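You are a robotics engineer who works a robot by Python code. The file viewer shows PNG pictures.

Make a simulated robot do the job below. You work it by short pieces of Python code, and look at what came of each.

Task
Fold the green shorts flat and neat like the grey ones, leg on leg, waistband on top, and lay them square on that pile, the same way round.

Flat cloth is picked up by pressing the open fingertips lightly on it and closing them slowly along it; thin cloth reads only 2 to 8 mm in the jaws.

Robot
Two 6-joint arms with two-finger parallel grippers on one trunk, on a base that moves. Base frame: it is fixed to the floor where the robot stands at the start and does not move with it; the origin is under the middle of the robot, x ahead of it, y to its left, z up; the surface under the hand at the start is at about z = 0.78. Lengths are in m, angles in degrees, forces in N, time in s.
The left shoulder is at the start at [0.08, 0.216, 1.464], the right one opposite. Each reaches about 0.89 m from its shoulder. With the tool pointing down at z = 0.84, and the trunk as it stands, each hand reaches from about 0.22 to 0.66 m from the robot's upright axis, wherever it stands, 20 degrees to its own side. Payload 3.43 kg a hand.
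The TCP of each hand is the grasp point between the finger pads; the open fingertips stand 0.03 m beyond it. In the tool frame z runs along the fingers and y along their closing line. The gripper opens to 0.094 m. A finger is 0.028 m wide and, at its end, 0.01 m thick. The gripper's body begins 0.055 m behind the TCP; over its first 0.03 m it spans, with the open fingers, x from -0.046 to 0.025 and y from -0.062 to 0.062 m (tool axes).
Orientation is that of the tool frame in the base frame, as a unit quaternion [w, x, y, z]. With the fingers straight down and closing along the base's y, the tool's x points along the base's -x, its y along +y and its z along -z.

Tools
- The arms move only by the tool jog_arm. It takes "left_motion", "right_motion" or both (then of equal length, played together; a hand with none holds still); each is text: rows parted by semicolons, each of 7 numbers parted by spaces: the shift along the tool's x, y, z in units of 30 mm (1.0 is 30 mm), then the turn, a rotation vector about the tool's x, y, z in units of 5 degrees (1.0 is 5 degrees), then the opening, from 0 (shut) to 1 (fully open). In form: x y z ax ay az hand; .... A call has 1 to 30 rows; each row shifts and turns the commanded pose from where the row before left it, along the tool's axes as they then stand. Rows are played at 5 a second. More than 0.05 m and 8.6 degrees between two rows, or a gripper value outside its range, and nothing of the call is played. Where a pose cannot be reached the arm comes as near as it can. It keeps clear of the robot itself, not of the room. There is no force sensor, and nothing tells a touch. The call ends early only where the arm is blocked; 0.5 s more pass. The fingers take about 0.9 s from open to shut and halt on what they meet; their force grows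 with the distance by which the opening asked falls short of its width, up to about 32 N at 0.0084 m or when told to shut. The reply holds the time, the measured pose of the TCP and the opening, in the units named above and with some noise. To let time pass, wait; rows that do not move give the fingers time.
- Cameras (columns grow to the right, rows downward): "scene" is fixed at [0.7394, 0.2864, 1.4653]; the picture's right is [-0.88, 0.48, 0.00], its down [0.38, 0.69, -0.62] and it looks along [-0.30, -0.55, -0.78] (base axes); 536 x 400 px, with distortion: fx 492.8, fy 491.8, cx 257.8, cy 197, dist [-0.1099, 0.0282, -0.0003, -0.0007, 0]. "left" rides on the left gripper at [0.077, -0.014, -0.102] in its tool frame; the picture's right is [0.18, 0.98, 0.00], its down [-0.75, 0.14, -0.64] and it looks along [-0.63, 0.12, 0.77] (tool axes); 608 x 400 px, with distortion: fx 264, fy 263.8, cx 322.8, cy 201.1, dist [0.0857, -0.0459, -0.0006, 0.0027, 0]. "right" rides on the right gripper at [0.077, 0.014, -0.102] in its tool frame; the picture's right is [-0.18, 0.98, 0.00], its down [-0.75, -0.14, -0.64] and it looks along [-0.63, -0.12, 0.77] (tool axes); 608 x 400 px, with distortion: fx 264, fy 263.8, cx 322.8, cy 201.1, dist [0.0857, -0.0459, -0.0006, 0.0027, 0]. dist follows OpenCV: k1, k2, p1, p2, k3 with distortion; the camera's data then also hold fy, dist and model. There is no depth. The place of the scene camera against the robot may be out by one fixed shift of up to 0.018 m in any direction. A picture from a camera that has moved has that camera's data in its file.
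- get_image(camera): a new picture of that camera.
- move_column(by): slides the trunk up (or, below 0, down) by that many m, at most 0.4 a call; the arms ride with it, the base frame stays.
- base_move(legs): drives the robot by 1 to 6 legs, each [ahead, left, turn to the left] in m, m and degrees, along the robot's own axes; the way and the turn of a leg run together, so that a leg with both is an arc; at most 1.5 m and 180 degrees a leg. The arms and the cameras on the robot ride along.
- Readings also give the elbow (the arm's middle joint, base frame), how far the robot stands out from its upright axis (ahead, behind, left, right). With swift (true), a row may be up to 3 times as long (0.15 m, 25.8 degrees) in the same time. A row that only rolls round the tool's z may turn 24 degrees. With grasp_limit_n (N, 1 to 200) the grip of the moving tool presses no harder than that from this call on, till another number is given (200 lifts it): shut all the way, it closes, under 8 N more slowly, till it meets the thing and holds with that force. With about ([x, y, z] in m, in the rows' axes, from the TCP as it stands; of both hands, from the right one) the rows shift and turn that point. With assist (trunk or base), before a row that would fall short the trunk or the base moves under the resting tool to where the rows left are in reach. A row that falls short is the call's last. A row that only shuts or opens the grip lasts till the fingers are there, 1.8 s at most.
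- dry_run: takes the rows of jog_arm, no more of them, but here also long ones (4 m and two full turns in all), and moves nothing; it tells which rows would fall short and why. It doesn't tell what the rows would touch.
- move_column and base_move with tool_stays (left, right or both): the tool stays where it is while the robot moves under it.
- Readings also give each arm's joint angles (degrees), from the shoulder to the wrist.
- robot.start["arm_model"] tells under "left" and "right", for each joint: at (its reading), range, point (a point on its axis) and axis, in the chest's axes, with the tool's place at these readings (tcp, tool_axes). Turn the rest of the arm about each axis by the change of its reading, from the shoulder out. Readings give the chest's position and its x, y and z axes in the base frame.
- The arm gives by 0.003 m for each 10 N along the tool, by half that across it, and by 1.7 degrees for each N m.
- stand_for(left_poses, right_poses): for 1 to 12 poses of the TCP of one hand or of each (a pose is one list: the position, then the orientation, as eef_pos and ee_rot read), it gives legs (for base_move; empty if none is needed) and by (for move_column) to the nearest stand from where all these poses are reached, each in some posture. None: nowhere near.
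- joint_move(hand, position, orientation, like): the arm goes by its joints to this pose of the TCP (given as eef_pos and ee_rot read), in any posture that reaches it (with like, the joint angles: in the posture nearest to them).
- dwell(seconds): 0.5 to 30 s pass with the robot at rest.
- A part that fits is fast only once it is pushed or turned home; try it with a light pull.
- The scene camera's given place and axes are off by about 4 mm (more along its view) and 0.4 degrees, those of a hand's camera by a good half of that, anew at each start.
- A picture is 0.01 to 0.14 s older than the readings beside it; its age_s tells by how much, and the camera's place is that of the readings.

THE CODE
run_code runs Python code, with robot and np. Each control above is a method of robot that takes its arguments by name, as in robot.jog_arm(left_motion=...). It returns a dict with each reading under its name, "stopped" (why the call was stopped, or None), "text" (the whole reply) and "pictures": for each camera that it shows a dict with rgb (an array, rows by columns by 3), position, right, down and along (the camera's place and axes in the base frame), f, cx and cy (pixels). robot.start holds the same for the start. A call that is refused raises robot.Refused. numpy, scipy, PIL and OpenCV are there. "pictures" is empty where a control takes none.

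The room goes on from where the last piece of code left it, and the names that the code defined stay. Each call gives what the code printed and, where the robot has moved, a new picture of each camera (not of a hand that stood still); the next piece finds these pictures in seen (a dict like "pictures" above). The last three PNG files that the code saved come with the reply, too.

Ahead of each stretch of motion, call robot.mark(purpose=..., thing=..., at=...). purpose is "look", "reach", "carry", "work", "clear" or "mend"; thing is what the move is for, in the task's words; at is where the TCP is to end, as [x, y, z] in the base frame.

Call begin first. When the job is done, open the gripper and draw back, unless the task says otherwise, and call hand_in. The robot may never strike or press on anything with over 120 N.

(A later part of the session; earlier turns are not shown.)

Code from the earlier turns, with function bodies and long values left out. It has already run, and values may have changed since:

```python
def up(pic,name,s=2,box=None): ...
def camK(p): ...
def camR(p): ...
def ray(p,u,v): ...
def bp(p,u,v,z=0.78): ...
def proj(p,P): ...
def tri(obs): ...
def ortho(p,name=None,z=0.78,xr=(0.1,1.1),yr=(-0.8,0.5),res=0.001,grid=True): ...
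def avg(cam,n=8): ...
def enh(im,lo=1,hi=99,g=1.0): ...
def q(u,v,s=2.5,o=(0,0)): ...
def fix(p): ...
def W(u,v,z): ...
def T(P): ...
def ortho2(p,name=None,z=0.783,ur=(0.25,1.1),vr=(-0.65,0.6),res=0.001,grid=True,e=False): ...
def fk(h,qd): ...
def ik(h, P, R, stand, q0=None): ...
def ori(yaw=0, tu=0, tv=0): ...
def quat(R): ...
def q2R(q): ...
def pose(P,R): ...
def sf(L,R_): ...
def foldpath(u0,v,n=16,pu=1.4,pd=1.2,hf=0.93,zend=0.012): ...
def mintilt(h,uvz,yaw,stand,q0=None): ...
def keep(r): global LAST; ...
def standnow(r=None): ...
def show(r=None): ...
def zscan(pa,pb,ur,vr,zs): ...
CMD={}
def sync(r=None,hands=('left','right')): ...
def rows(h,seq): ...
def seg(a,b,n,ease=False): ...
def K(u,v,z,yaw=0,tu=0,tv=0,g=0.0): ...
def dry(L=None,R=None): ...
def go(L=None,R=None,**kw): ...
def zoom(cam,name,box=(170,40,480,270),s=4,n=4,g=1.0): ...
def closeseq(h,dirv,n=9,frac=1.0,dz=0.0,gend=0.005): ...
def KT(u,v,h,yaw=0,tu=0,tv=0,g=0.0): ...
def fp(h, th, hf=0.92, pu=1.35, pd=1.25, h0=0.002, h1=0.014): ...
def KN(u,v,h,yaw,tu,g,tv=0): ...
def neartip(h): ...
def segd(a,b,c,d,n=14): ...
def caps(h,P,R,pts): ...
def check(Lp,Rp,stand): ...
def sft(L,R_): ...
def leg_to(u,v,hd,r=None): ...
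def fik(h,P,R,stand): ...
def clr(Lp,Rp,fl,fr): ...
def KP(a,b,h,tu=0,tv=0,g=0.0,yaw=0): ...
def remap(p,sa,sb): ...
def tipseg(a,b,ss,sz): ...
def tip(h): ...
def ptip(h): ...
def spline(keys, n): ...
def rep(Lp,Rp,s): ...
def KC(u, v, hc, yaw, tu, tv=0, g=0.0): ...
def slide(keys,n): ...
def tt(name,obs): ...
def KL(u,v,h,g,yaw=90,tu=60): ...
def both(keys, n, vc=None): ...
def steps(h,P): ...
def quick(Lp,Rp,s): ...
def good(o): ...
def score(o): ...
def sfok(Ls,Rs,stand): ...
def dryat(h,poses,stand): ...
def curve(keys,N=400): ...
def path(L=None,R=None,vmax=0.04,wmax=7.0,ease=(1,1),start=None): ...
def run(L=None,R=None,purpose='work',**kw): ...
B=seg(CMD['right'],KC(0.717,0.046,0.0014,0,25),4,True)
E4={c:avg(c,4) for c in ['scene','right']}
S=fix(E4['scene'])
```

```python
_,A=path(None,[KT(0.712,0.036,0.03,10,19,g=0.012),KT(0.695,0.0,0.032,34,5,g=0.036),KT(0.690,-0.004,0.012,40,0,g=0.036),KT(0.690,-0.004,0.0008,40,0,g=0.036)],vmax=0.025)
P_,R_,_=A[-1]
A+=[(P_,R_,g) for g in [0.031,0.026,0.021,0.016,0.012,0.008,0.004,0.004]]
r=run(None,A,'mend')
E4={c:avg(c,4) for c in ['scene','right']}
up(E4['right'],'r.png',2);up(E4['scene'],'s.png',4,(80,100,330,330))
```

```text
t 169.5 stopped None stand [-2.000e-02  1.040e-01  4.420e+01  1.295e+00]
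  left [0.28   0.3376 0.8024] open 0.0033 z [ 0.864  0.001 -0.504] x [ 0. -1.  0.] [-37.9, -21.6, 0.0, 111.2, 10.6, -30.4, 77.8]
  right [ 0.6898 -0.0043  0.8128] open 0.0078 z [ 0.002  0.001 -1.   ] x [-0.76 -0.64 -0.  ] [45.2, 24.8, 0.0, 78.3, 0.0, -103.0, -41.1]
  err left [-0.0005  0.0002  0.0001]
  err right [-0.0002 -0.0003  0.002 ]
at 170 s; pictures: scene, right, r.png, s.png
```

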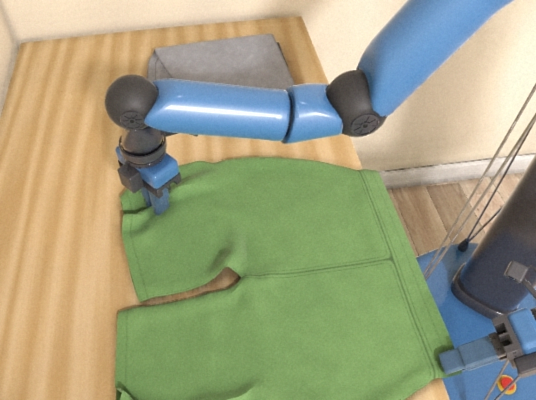

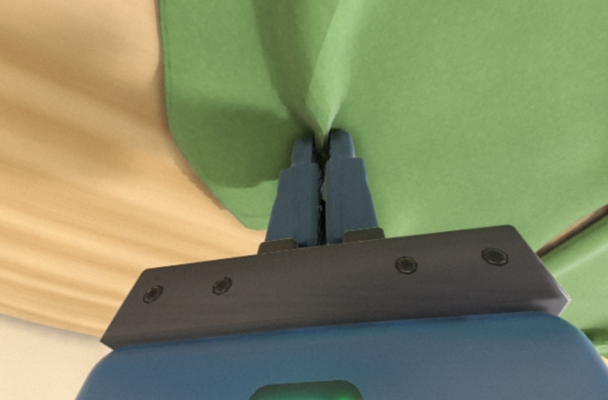

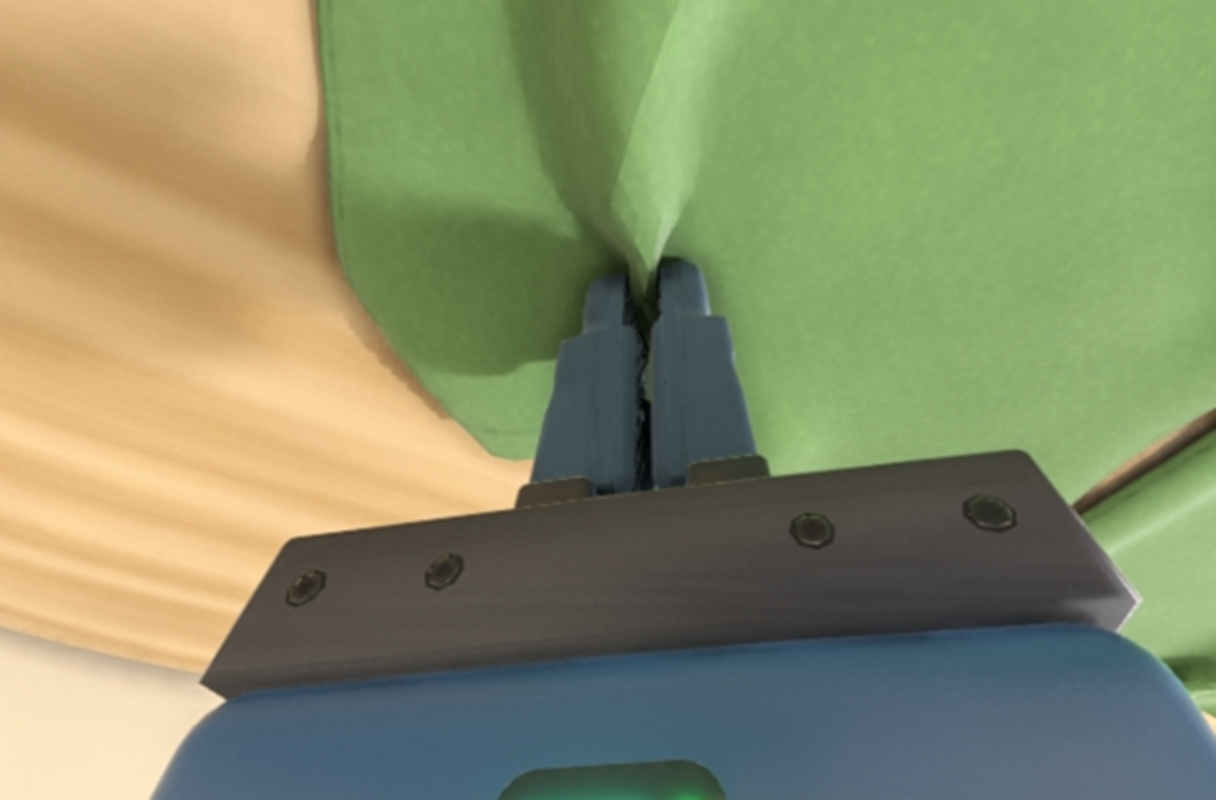

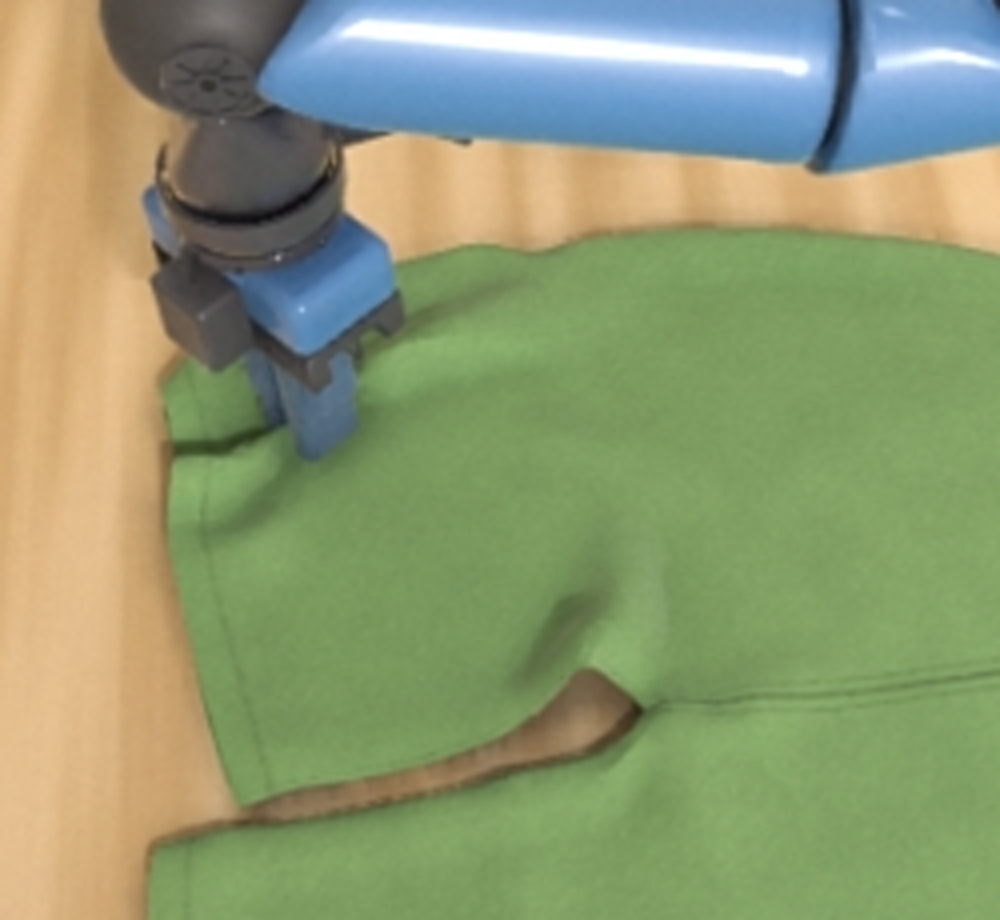

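```python
_,A=path(None,[KT(0.692,-0.015,0.035,38,8,-8,g=0.004),KT(0.695,-0.04,0.072,35,22,-26,g=0.004)],vmax=0.02,wmax=6)
r=run(None,A,'mend')
E4={c:avg(c,4) for c in ['scene','right']}
up(E4['right'],'r.png',2);up(E4['scene'],'s.png',4,(80,100,330,330))
```

```text
t 171.6 stopped None stand [-2.000e-02  1.040e-01  4.420e+01  1.295e+00]
  left [0.2804 0.3375 0.8024] open 0.0033 z [ 0.864  0.001 -0.504] x [ 0. -1.  0.] [-38.0, -21.6, 0.0, 111.2, 10.5, -30.4, 77.8]
  right [ 0.6835 -0.0269  0.8778] open 0.0075 z [ 0.377 -0.408 -0.832] x [-0.76 -0.65 -0.03] [37.0, 13.2, 0.0, 101.3, -26.9, -92.9, -39.3]
  err left [-0.0001  0.0001  0.0001]
  err right [-0.0002  0.0009  0.0008]
at 172 s; pictures: scene, right, r.png, s.png
```

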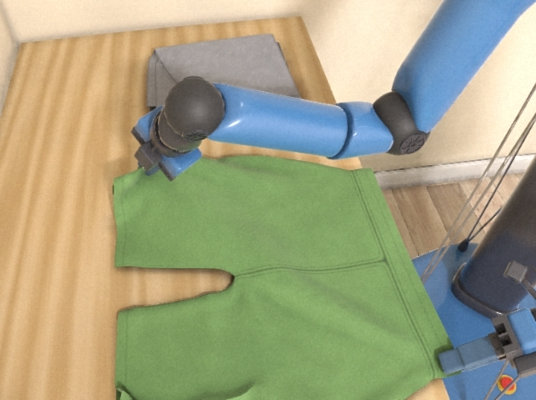

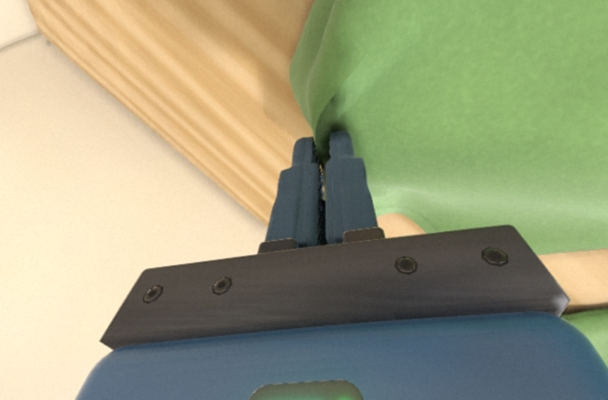

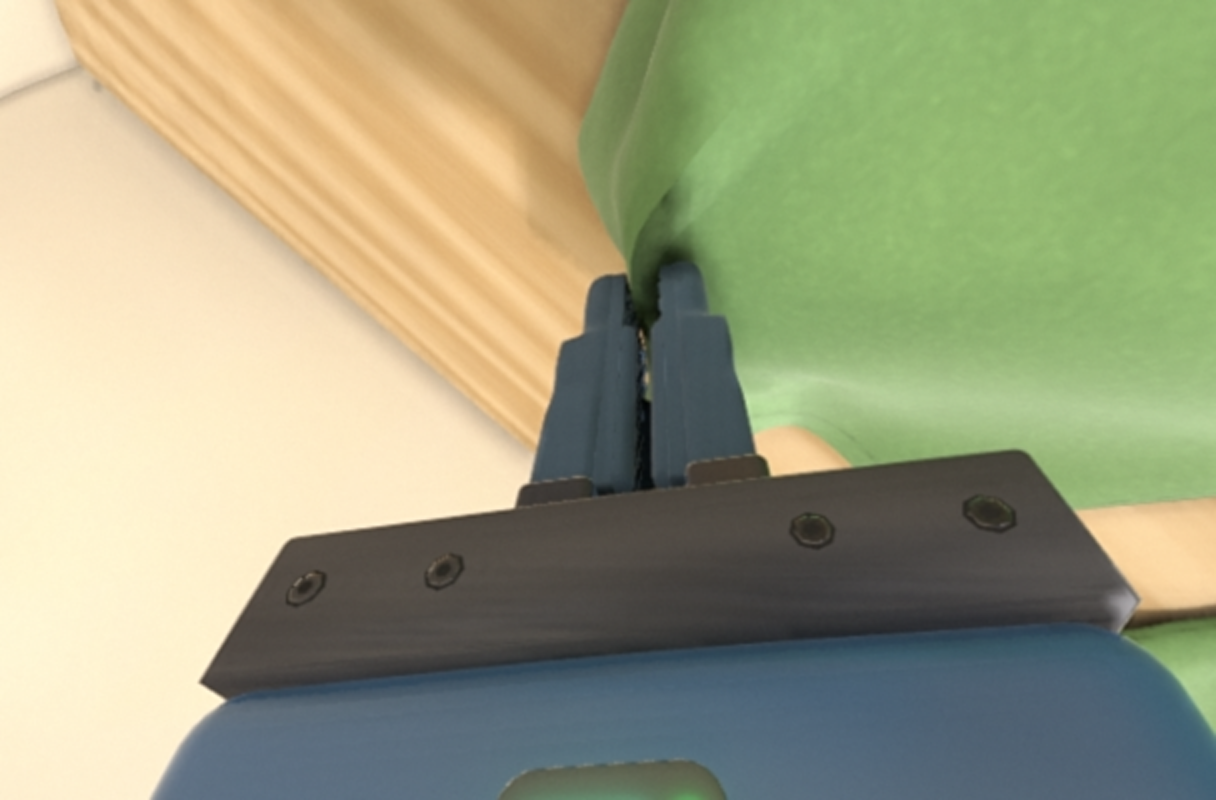

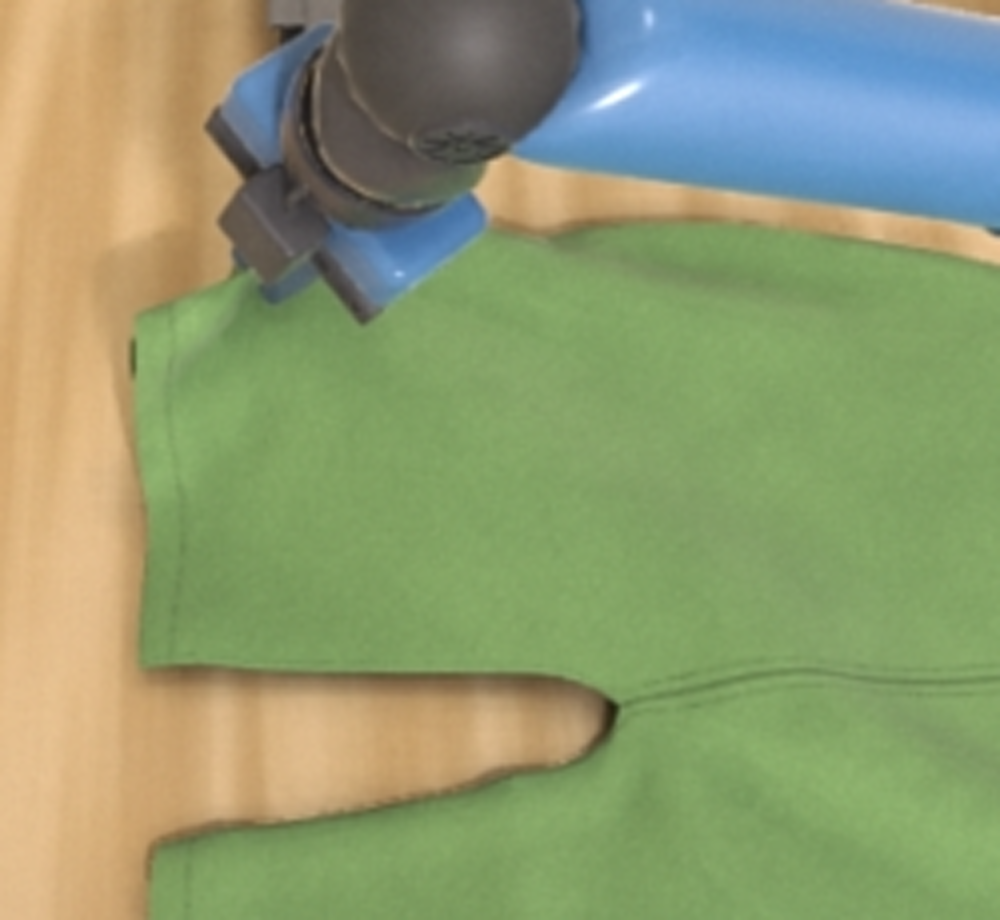

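```python
p=zoom('scene','s.png',box=(90,140,180,230),s=10,n=16,g=0.8)
zoom('right','r.png',box=(240,20,440,240),s=5,n=10,g=0.7)
S=fix(p)
for x,y in [(136,318),(132,345),(132,375),(150,500),(240,275)]:
    print('s',[ (T(bp(S,*q(x,y,4,(80,100)),0.78+h))[:2]).round(3).tolist() for h in (0.003,0.02,0.04,0.06)])
for x,y in [(580,150),(630,255),(790,427),(755,430)]:
    print([ (T(bp(E4['right'],*q(x,y,2),0.78+h))[:2]).round(3).tolist() for h in (0.003,0.02,0.04,0.06)])
```

```text
s [[0.767, -0.079], [0.763, -0.063], [0.758, -0.045], [0.752, -0.027]]
s [[0.768, -0.063], [0.764, -0.048], [0.759, -0.03], [0.754, -0.013]]
s [[0.768, -0.046], [0.763, -0.031], [0.758, -0.014], [0.753, 0.003]]
s [[0.758, 0.024], [0.754, 0.037], [0.749, 0.052], [0.744, 0.067]]
s [[0.72, -0.098], [0.717, -0.082], [0.713, -0.063], [0.71, -0.045]]
[[0.727, -0.108], [0.712, -0.1], [0.695, -0.09], [0.677, -0.081]]
[[0.752, -0.07], [0.734, -0.065], [0.714, -0.06], [0.694, -0.055]]
[[0.767, 0.038], [0.748, 0.031], [0.726, 0.024], [0.704, 0.016]]
[[0.786, 0.03], [0.765, 0.024], [0.741, 0.017], [0.717, 0.011]]
at 172 s; pictures: s.png, r.png
```

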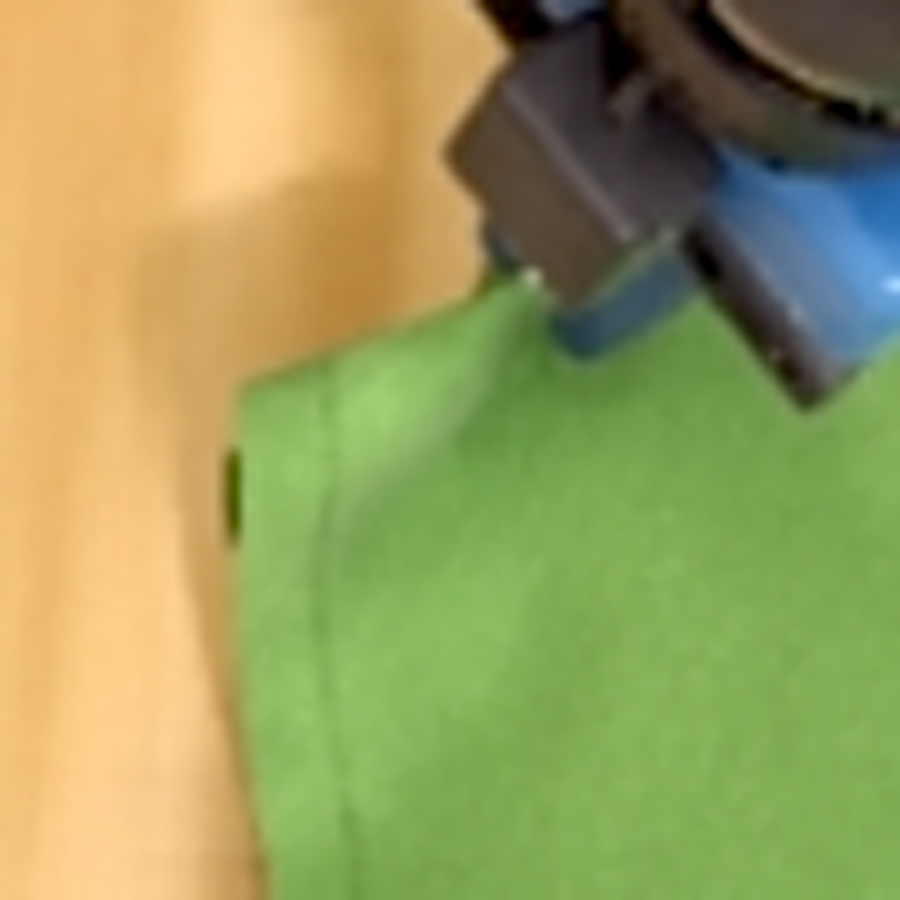

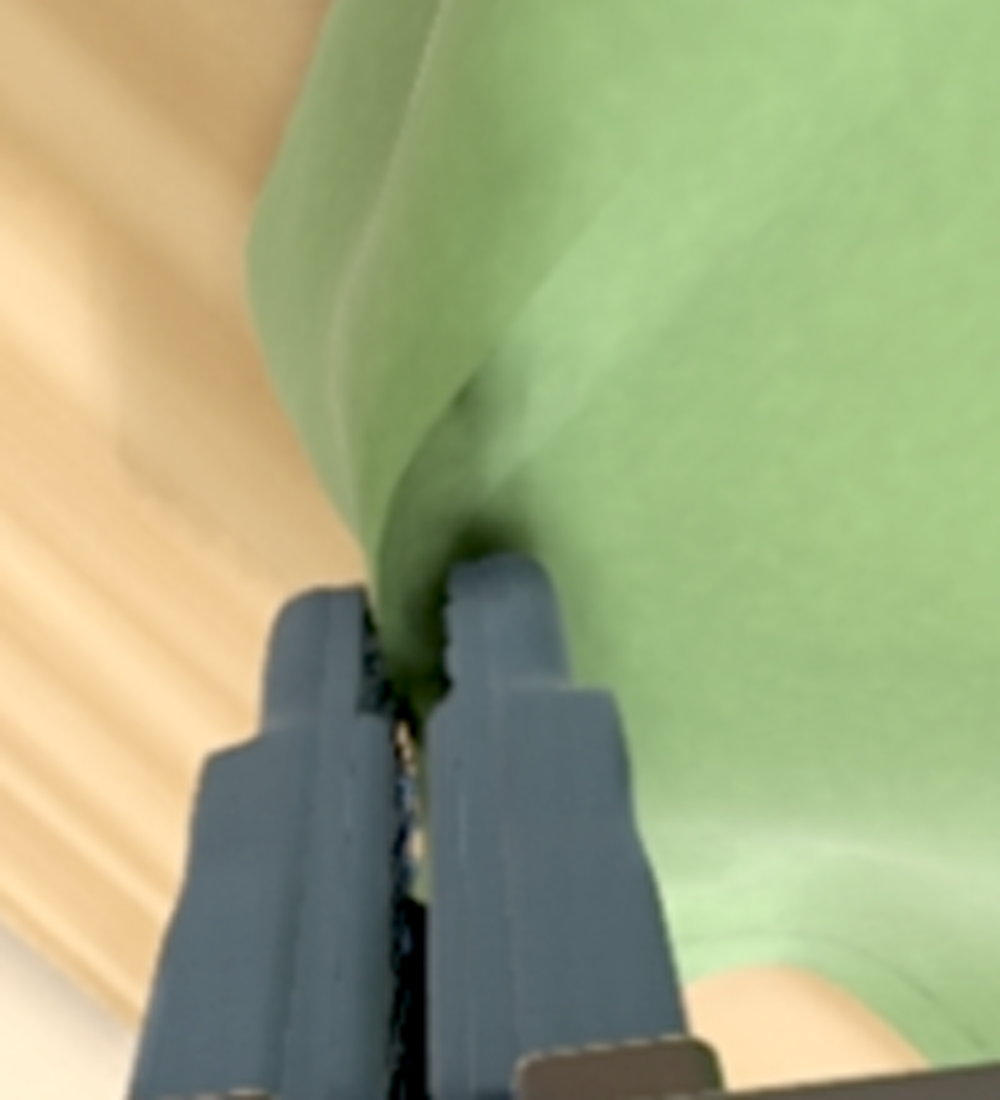

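```python
_,A=path(None,[KT(0.668,-0.025,0.115,35,22,-22,g=0.004)],vmax=0.02,wmax=6)
r=run(None,A,'mend')
E4={c:avg(c,4) for c in ['scene','right']}
up(E4['right'],'r.png',2);p=zoom('scene','s.png',box=(70,100,230,260),s=6,n=10,g=0.8)
```

```text
t 173.1 stopped None stand [-2.000e-02  1.040e-01  4.420e+01  1.295e+00]
  left [0.2803 0.3375 0.8023] open 0.0033 z [ 0.864  0.001 -0.504] x [ 0. -1.  0.] [-37.9, -21.6, 0.0, 111.2, 10.5, -30.4, 77.8]
  right [ 0.6568 -0.0141  0.9207] open 0.0075 z [ 0.378 -0.353 -0.856] x [-0.76 -0.65 -0.07] [36.4, 12.2, 0.0, 111.9, -24.2, -102.1, -41.1]
  err left [-0.0003  0.0001  0.    ]
  err right [ 0.0001  0.0005 -0.0001]
at 174 s; pictures: scene, right, r.png, s.png
```

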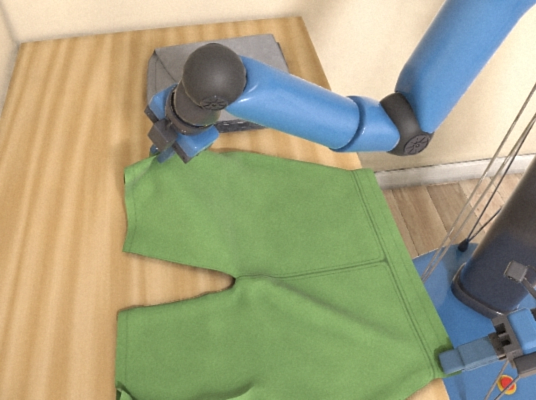

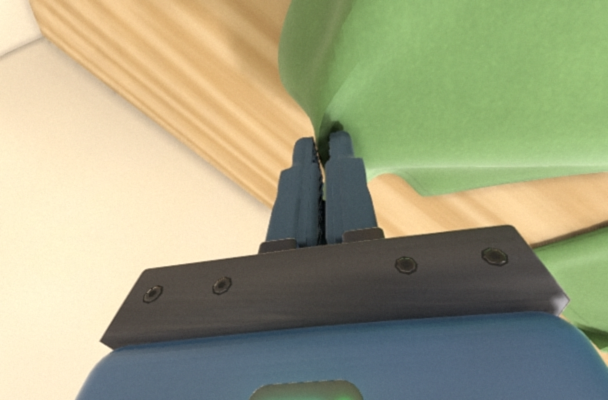

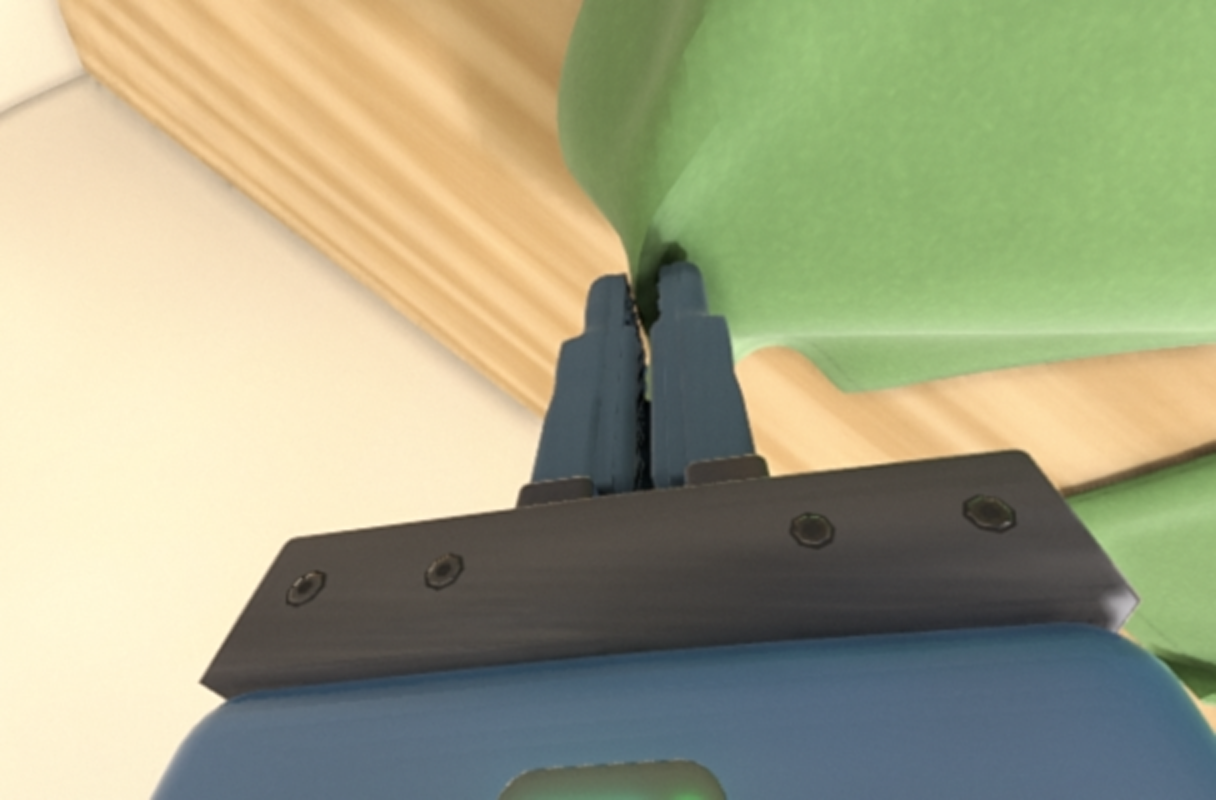

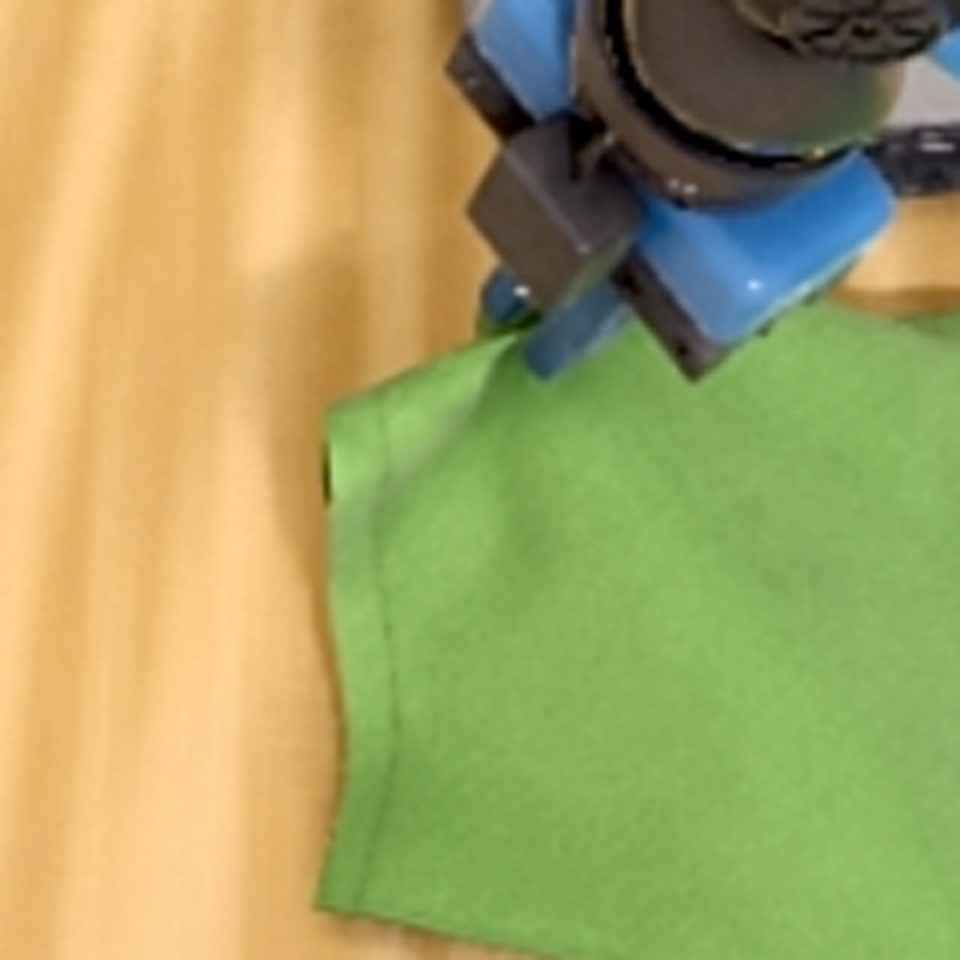

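```python
_,A=path(None,[KT(0.676,-0.048,0.102,35,34,-35,g=0.004),KT(0.666,-0.028,0.078,35,34,-35,g=0.004),KT(0.652,0.0,0.052,35,30,-30,g=0.004),KT(0.648,0.014,0.028,35,22,-20,g=0.004)],vmax=0.018,wmax=6)
r=run(None,A,'mend')
E4={c:avg(c,4) for c in ['scene','right']}
up(E4['right'],'r.png',2);p=zoom('scene','s.png',box=(70,100,280,310),s=5,n=6,g=0.8)
```

```text
t 176.0 stopped None stand [-2.000e-02  1.040e-01  4.420e+01  1.295e+00]
  left [0.2804 0.3375 0.8023] open 0.0033 z [ 0.864  0.001 -0.504] x [ 0. -1.  0.] [-37.9, -21.6, 0.0, 111.2, 10.5, -30.4, 77.8]
  right [0.6367 0.0238 0.8341] open 0.0072 z [ 0.375 -0.319 -0.87 ] x [-0.76 -0.64 -0.09] [31.3, 5.5, 0.0, 104.7, -23.3, -91.2, -30.4]
  err left [-0.0002  0.0002  0.    ]
  err right [-0.0001  0.0003 -0.    ]
at 176 s; pictures: scene, right, r.png, s.png
```

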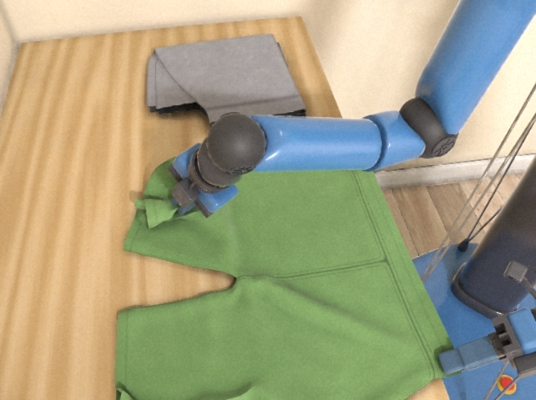

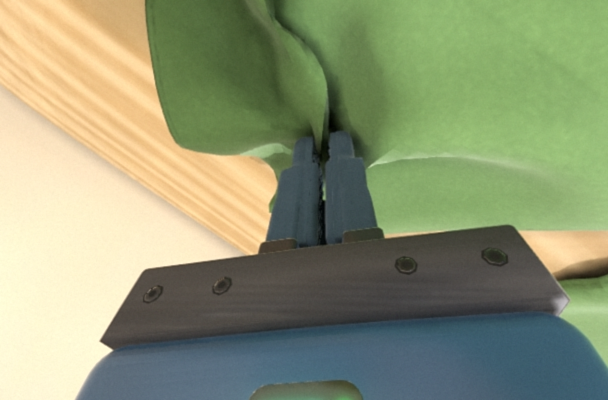

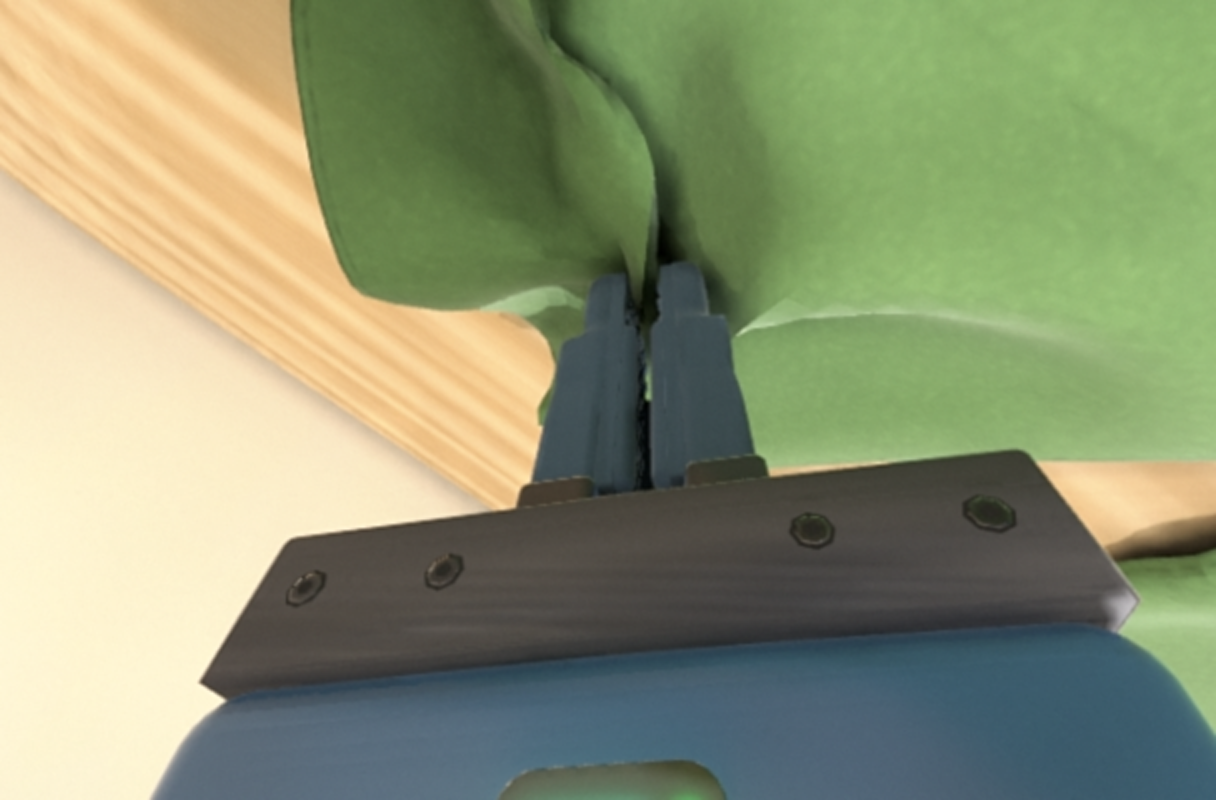

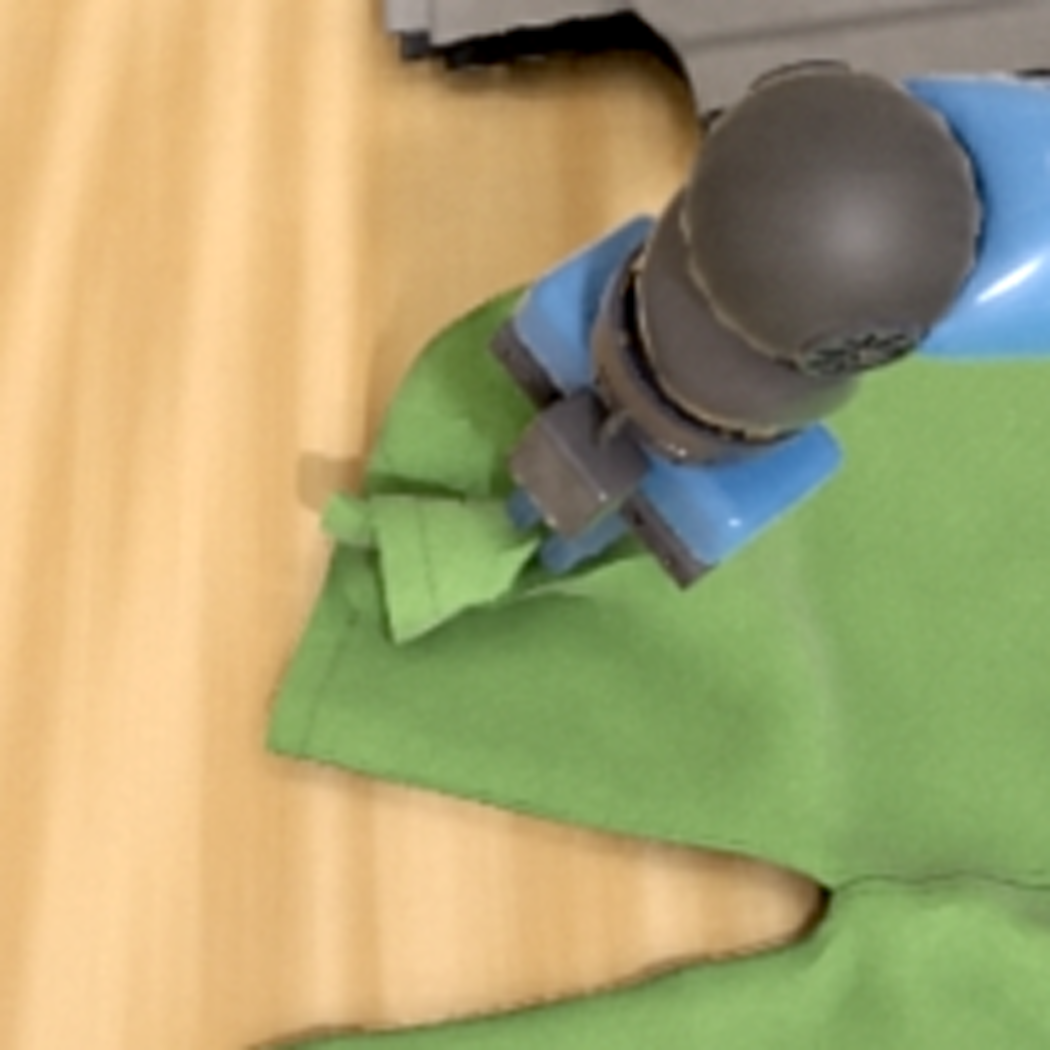

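```python
p=zoom('scene','s.png',box=(115,145,205,240),s=10,n=24,g=0.8)
pr=zoom('right','r.png',box=(130,70,310,230),s=6,n=16,g=0.7)
S=fix(p)
for x,y in [(520,290),(420,360),(370,480),(325,520),(370,497),(400,640),(335,550)]:
    print('s',x,y,[ (T(bp(S,*q(x,y,5,(70,100)),0.78+h))[:2]).round(3).tolist() for h in (0.003,0.015,0.03,0.045)])
for x,y in [(295,0),(355,290),(500,312),(550,365),(540,420)]:
    print(x,y,[ (T(bp(pr,*q(x,y,2),0.78+h))[:2]).round(3).tolist() for h in (0.003,0.015,0.03,0.045)])
```

```text
s 520 290 [[0.657, -0.115], [0.656, -0.104], [0.655, -0.089], [0.653, -0.075]]
s 420 360 [[0.695, -0.086], [0.693, -0.075], [0.691, -0.061], [0.689, -0.047]]
s 370 480 [[0.713, -0.032], [0.711, -0.022], [0.708, -0.01], [0.706, 0.003]]
s 325 520 [[0.729, -0.017], [0.726, -0.007], [0.724, 0.005], [0.721, 0.017]]
s 370 497 [[0.713, -0.024], [0.711, -0.015], [0.709, -0.002], [0.706, 0.01]]
s 400 640 [[0.704, 0.038], [0.702, 0.047], [0.699, 0.058], [0.697, 0.069]]
s 335 550 [[0.725, -0.003], [0.723, 0.007], [0.72, 0.018], [0.717, 0.03]]
295 0 [[0.66, -0.126], [0.648, -0.112], [0.633, -0.095], [0.618, -0.078]]
355 290 [[0.799, -0.117], [0.774, -0.105], [0.742, -0.089], [0.711, -0.073]]
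500 312 [[0.733, -0.039], [0.714, -0.034], [0.69, -0.027], [0.666, -0.021]]
550 365 [[0.745, -0.01], [0.724, -0.007], [0.699, -0.004], [0.674, -0.001]]
540 420 [[0.798, -0.001], [0.773, 0.0], [0.741, 0.003], [0.71, 0.005]]
at 176 s; pictures: s.png, r.png
```

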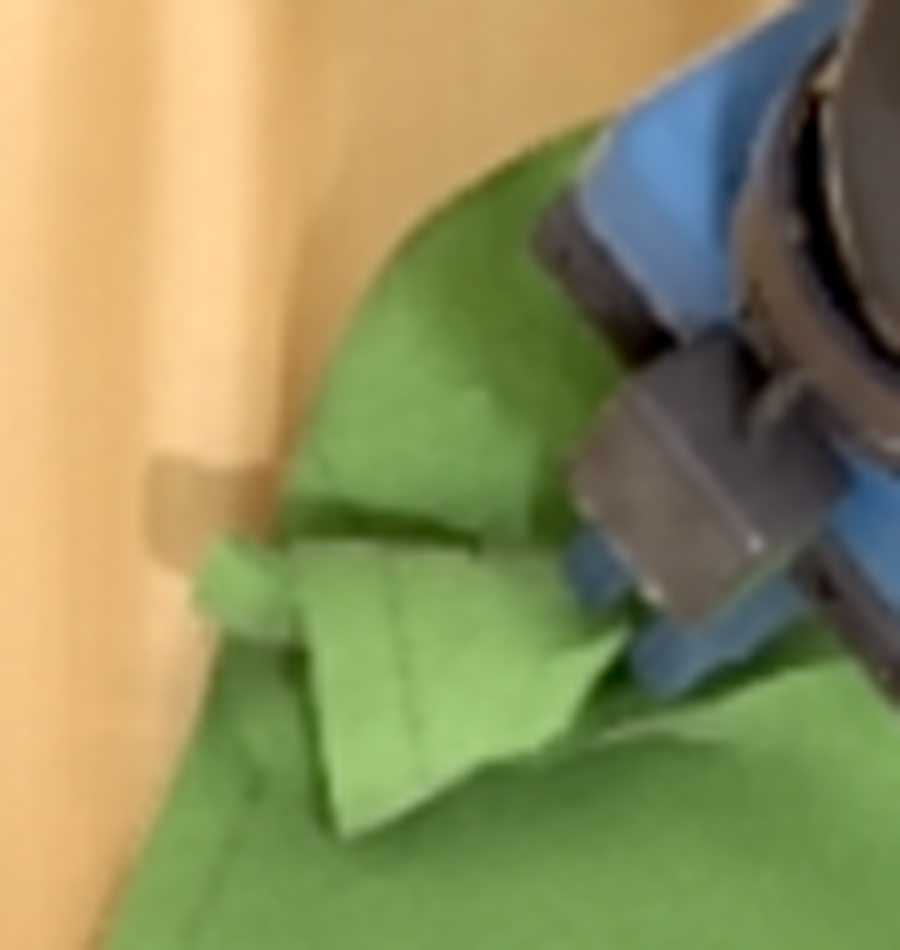

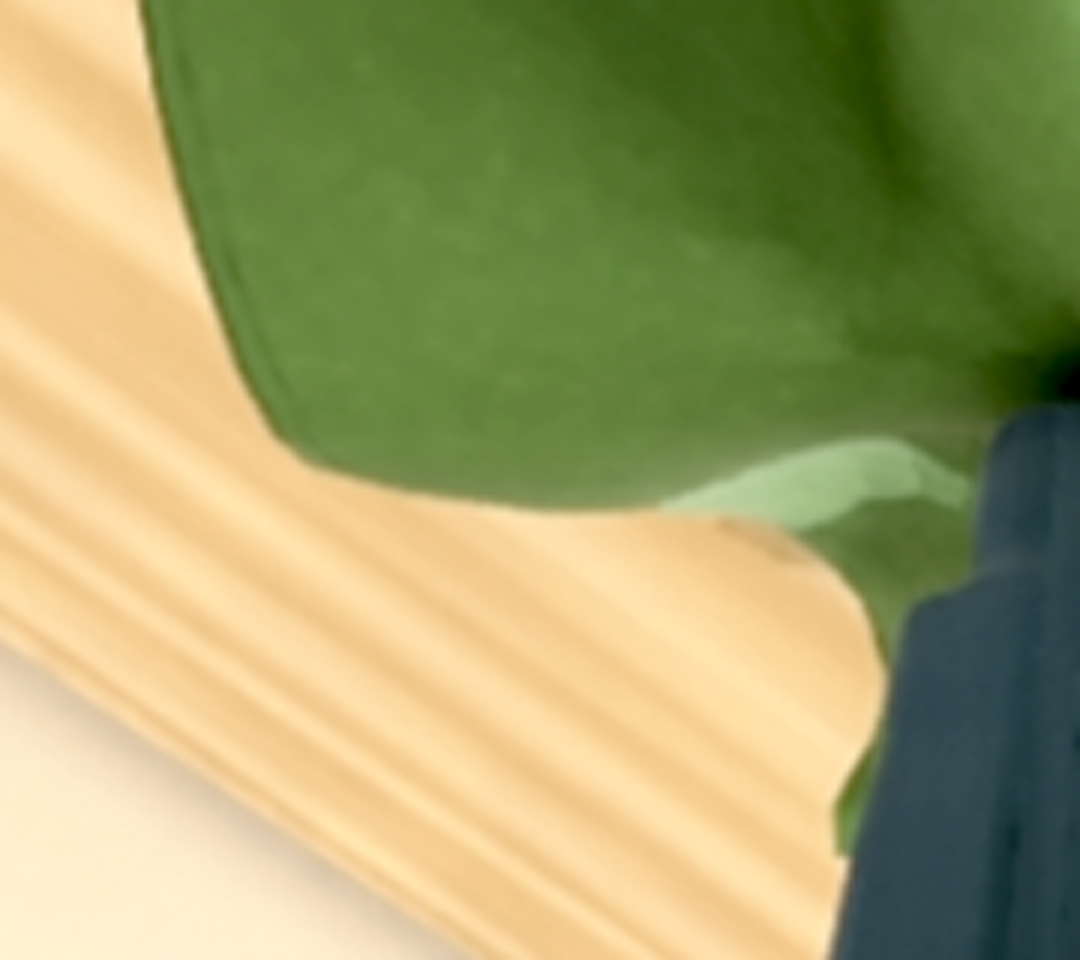

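```python
a=CMD['right'];o=(a[0],a[1],0.024)
_,A=path(None,[KT(0.632,0.028,0.075,45,22,-14,g=0.024),KT(0.655,-0.01,0.115,75,20,0,g=0.035),KT(0.69,-0.05,0.115,100,18,10,g=0.04)],vmax=0.035,wmax=8,start={'right':o})
r=run(None,[o]+A,'mend')
E4={c:avg(c,4) for c in ['scene','right']}
up(E4['right'],'r.png',2);p=zoom('scene','s.png',box=(70,100,280,310),s=5,n=6,g=0.8)
```

```text
t 183.6 stopped None stand [-2.000e-02  1.040e-01  4.420e+01  1.295e+00]
  left [0.2803 0.3375 0.8023] open 0.0033 z [ 0.864  0.001 -0.504] x [ 0. -1.  0.] [-37.9, -21.6, 0.0, 111.2, 10.5, -30.4, 77.8]
  right [ 0.6806 -0.0552  0.9237] open 0.0393 z [ 0.306  0.169 -0.937] x [ 0.17 -0.98 -0.12] [56.5, 19.9, 0.0, 104.5, 14.0, -108.1, -104.7]
  err left [-0.0003  0.0001  0.    ]
  err right [-0.0001 -0.0003  0.0006]
at 184 s; pictures: scene, right, r.png, s.png
```

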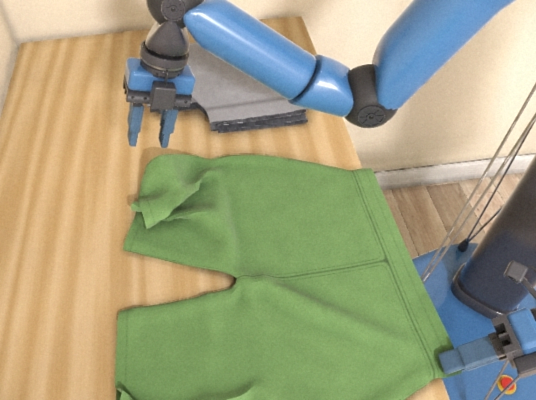

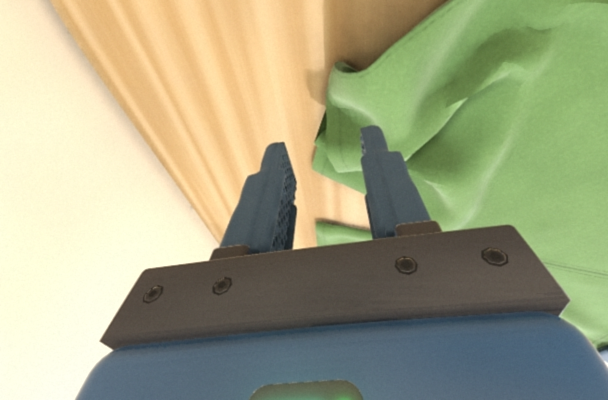

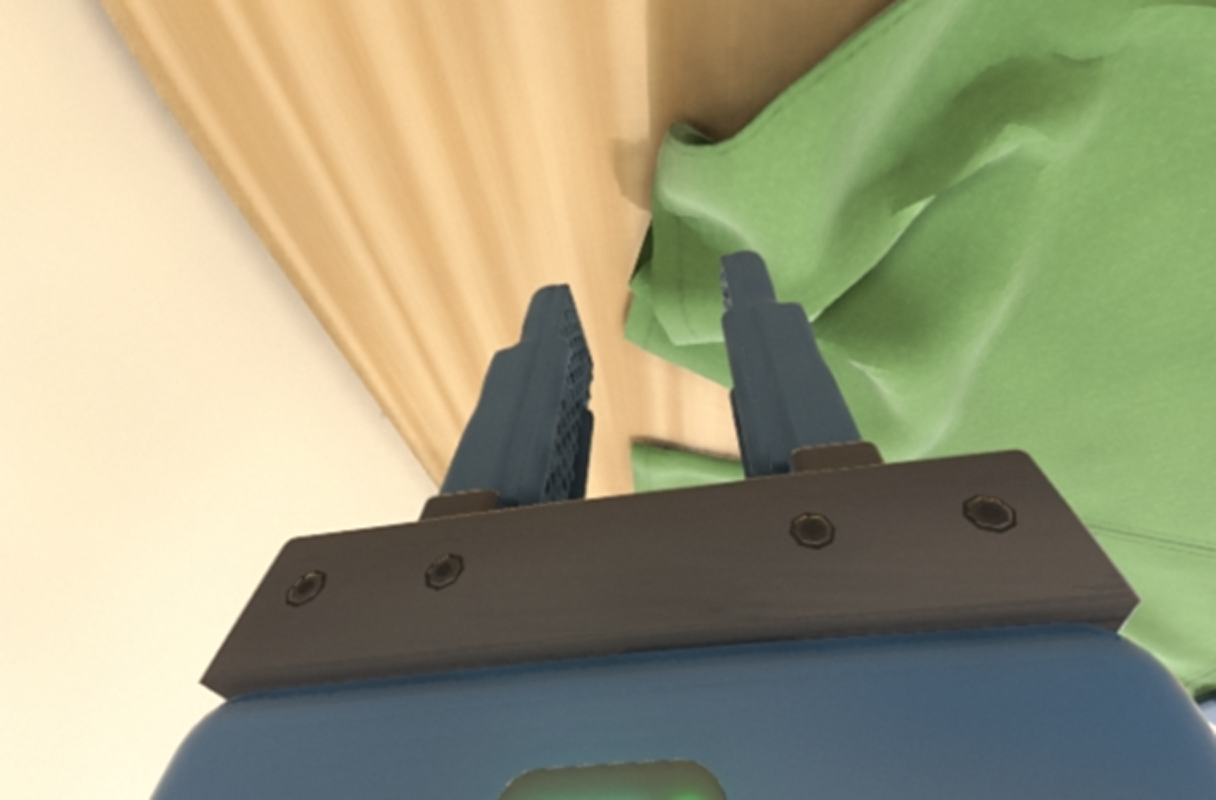

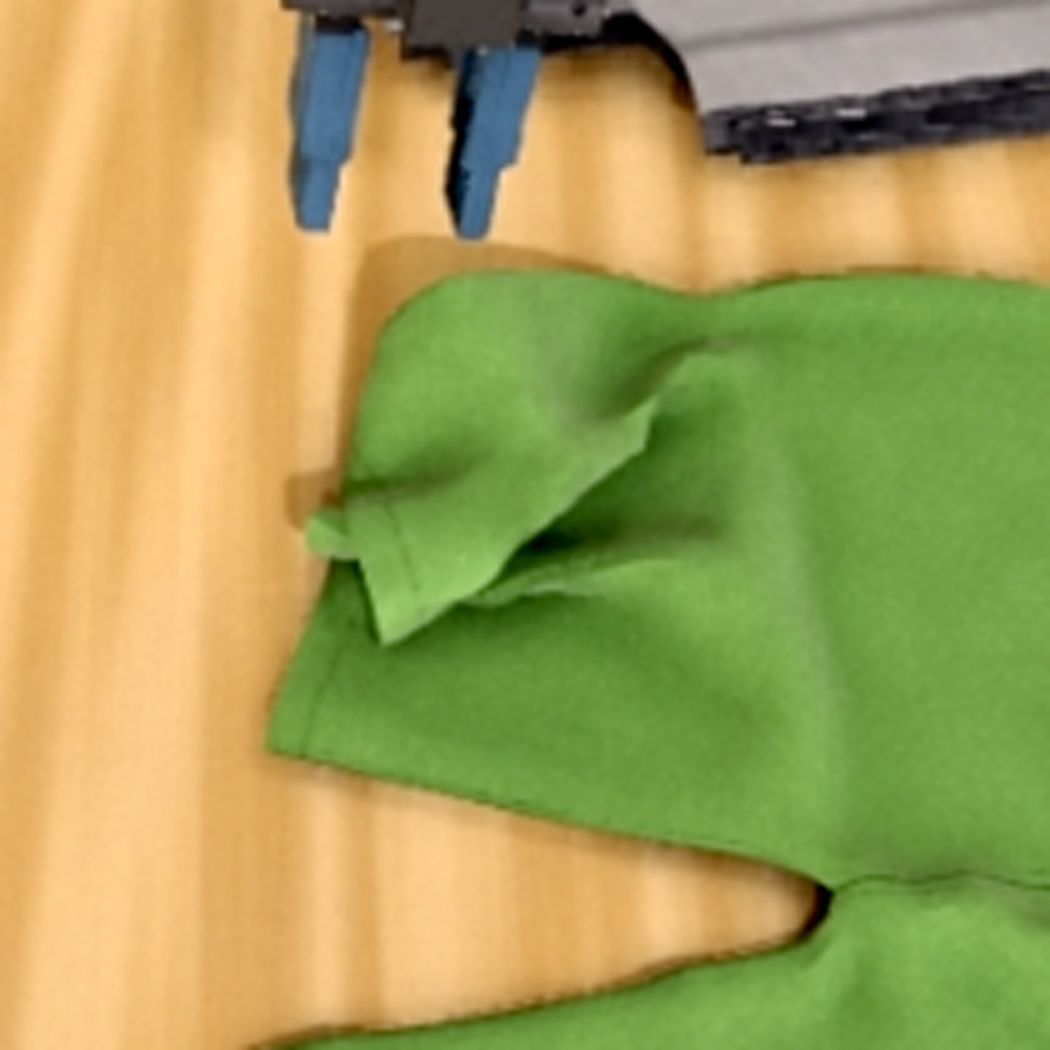

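```python
pr=zoom('right','r.png',box=(290,20,470,200),s=6,n=16,g=0.7)
p=zoom('scene','s.png',box=(120,140,225,245),s=10,n=24,g=0.8)
S=fix(p);E5={'scene':p,'right':pr}
```

```text
at 184 s; pictures: r.png, s.png
```

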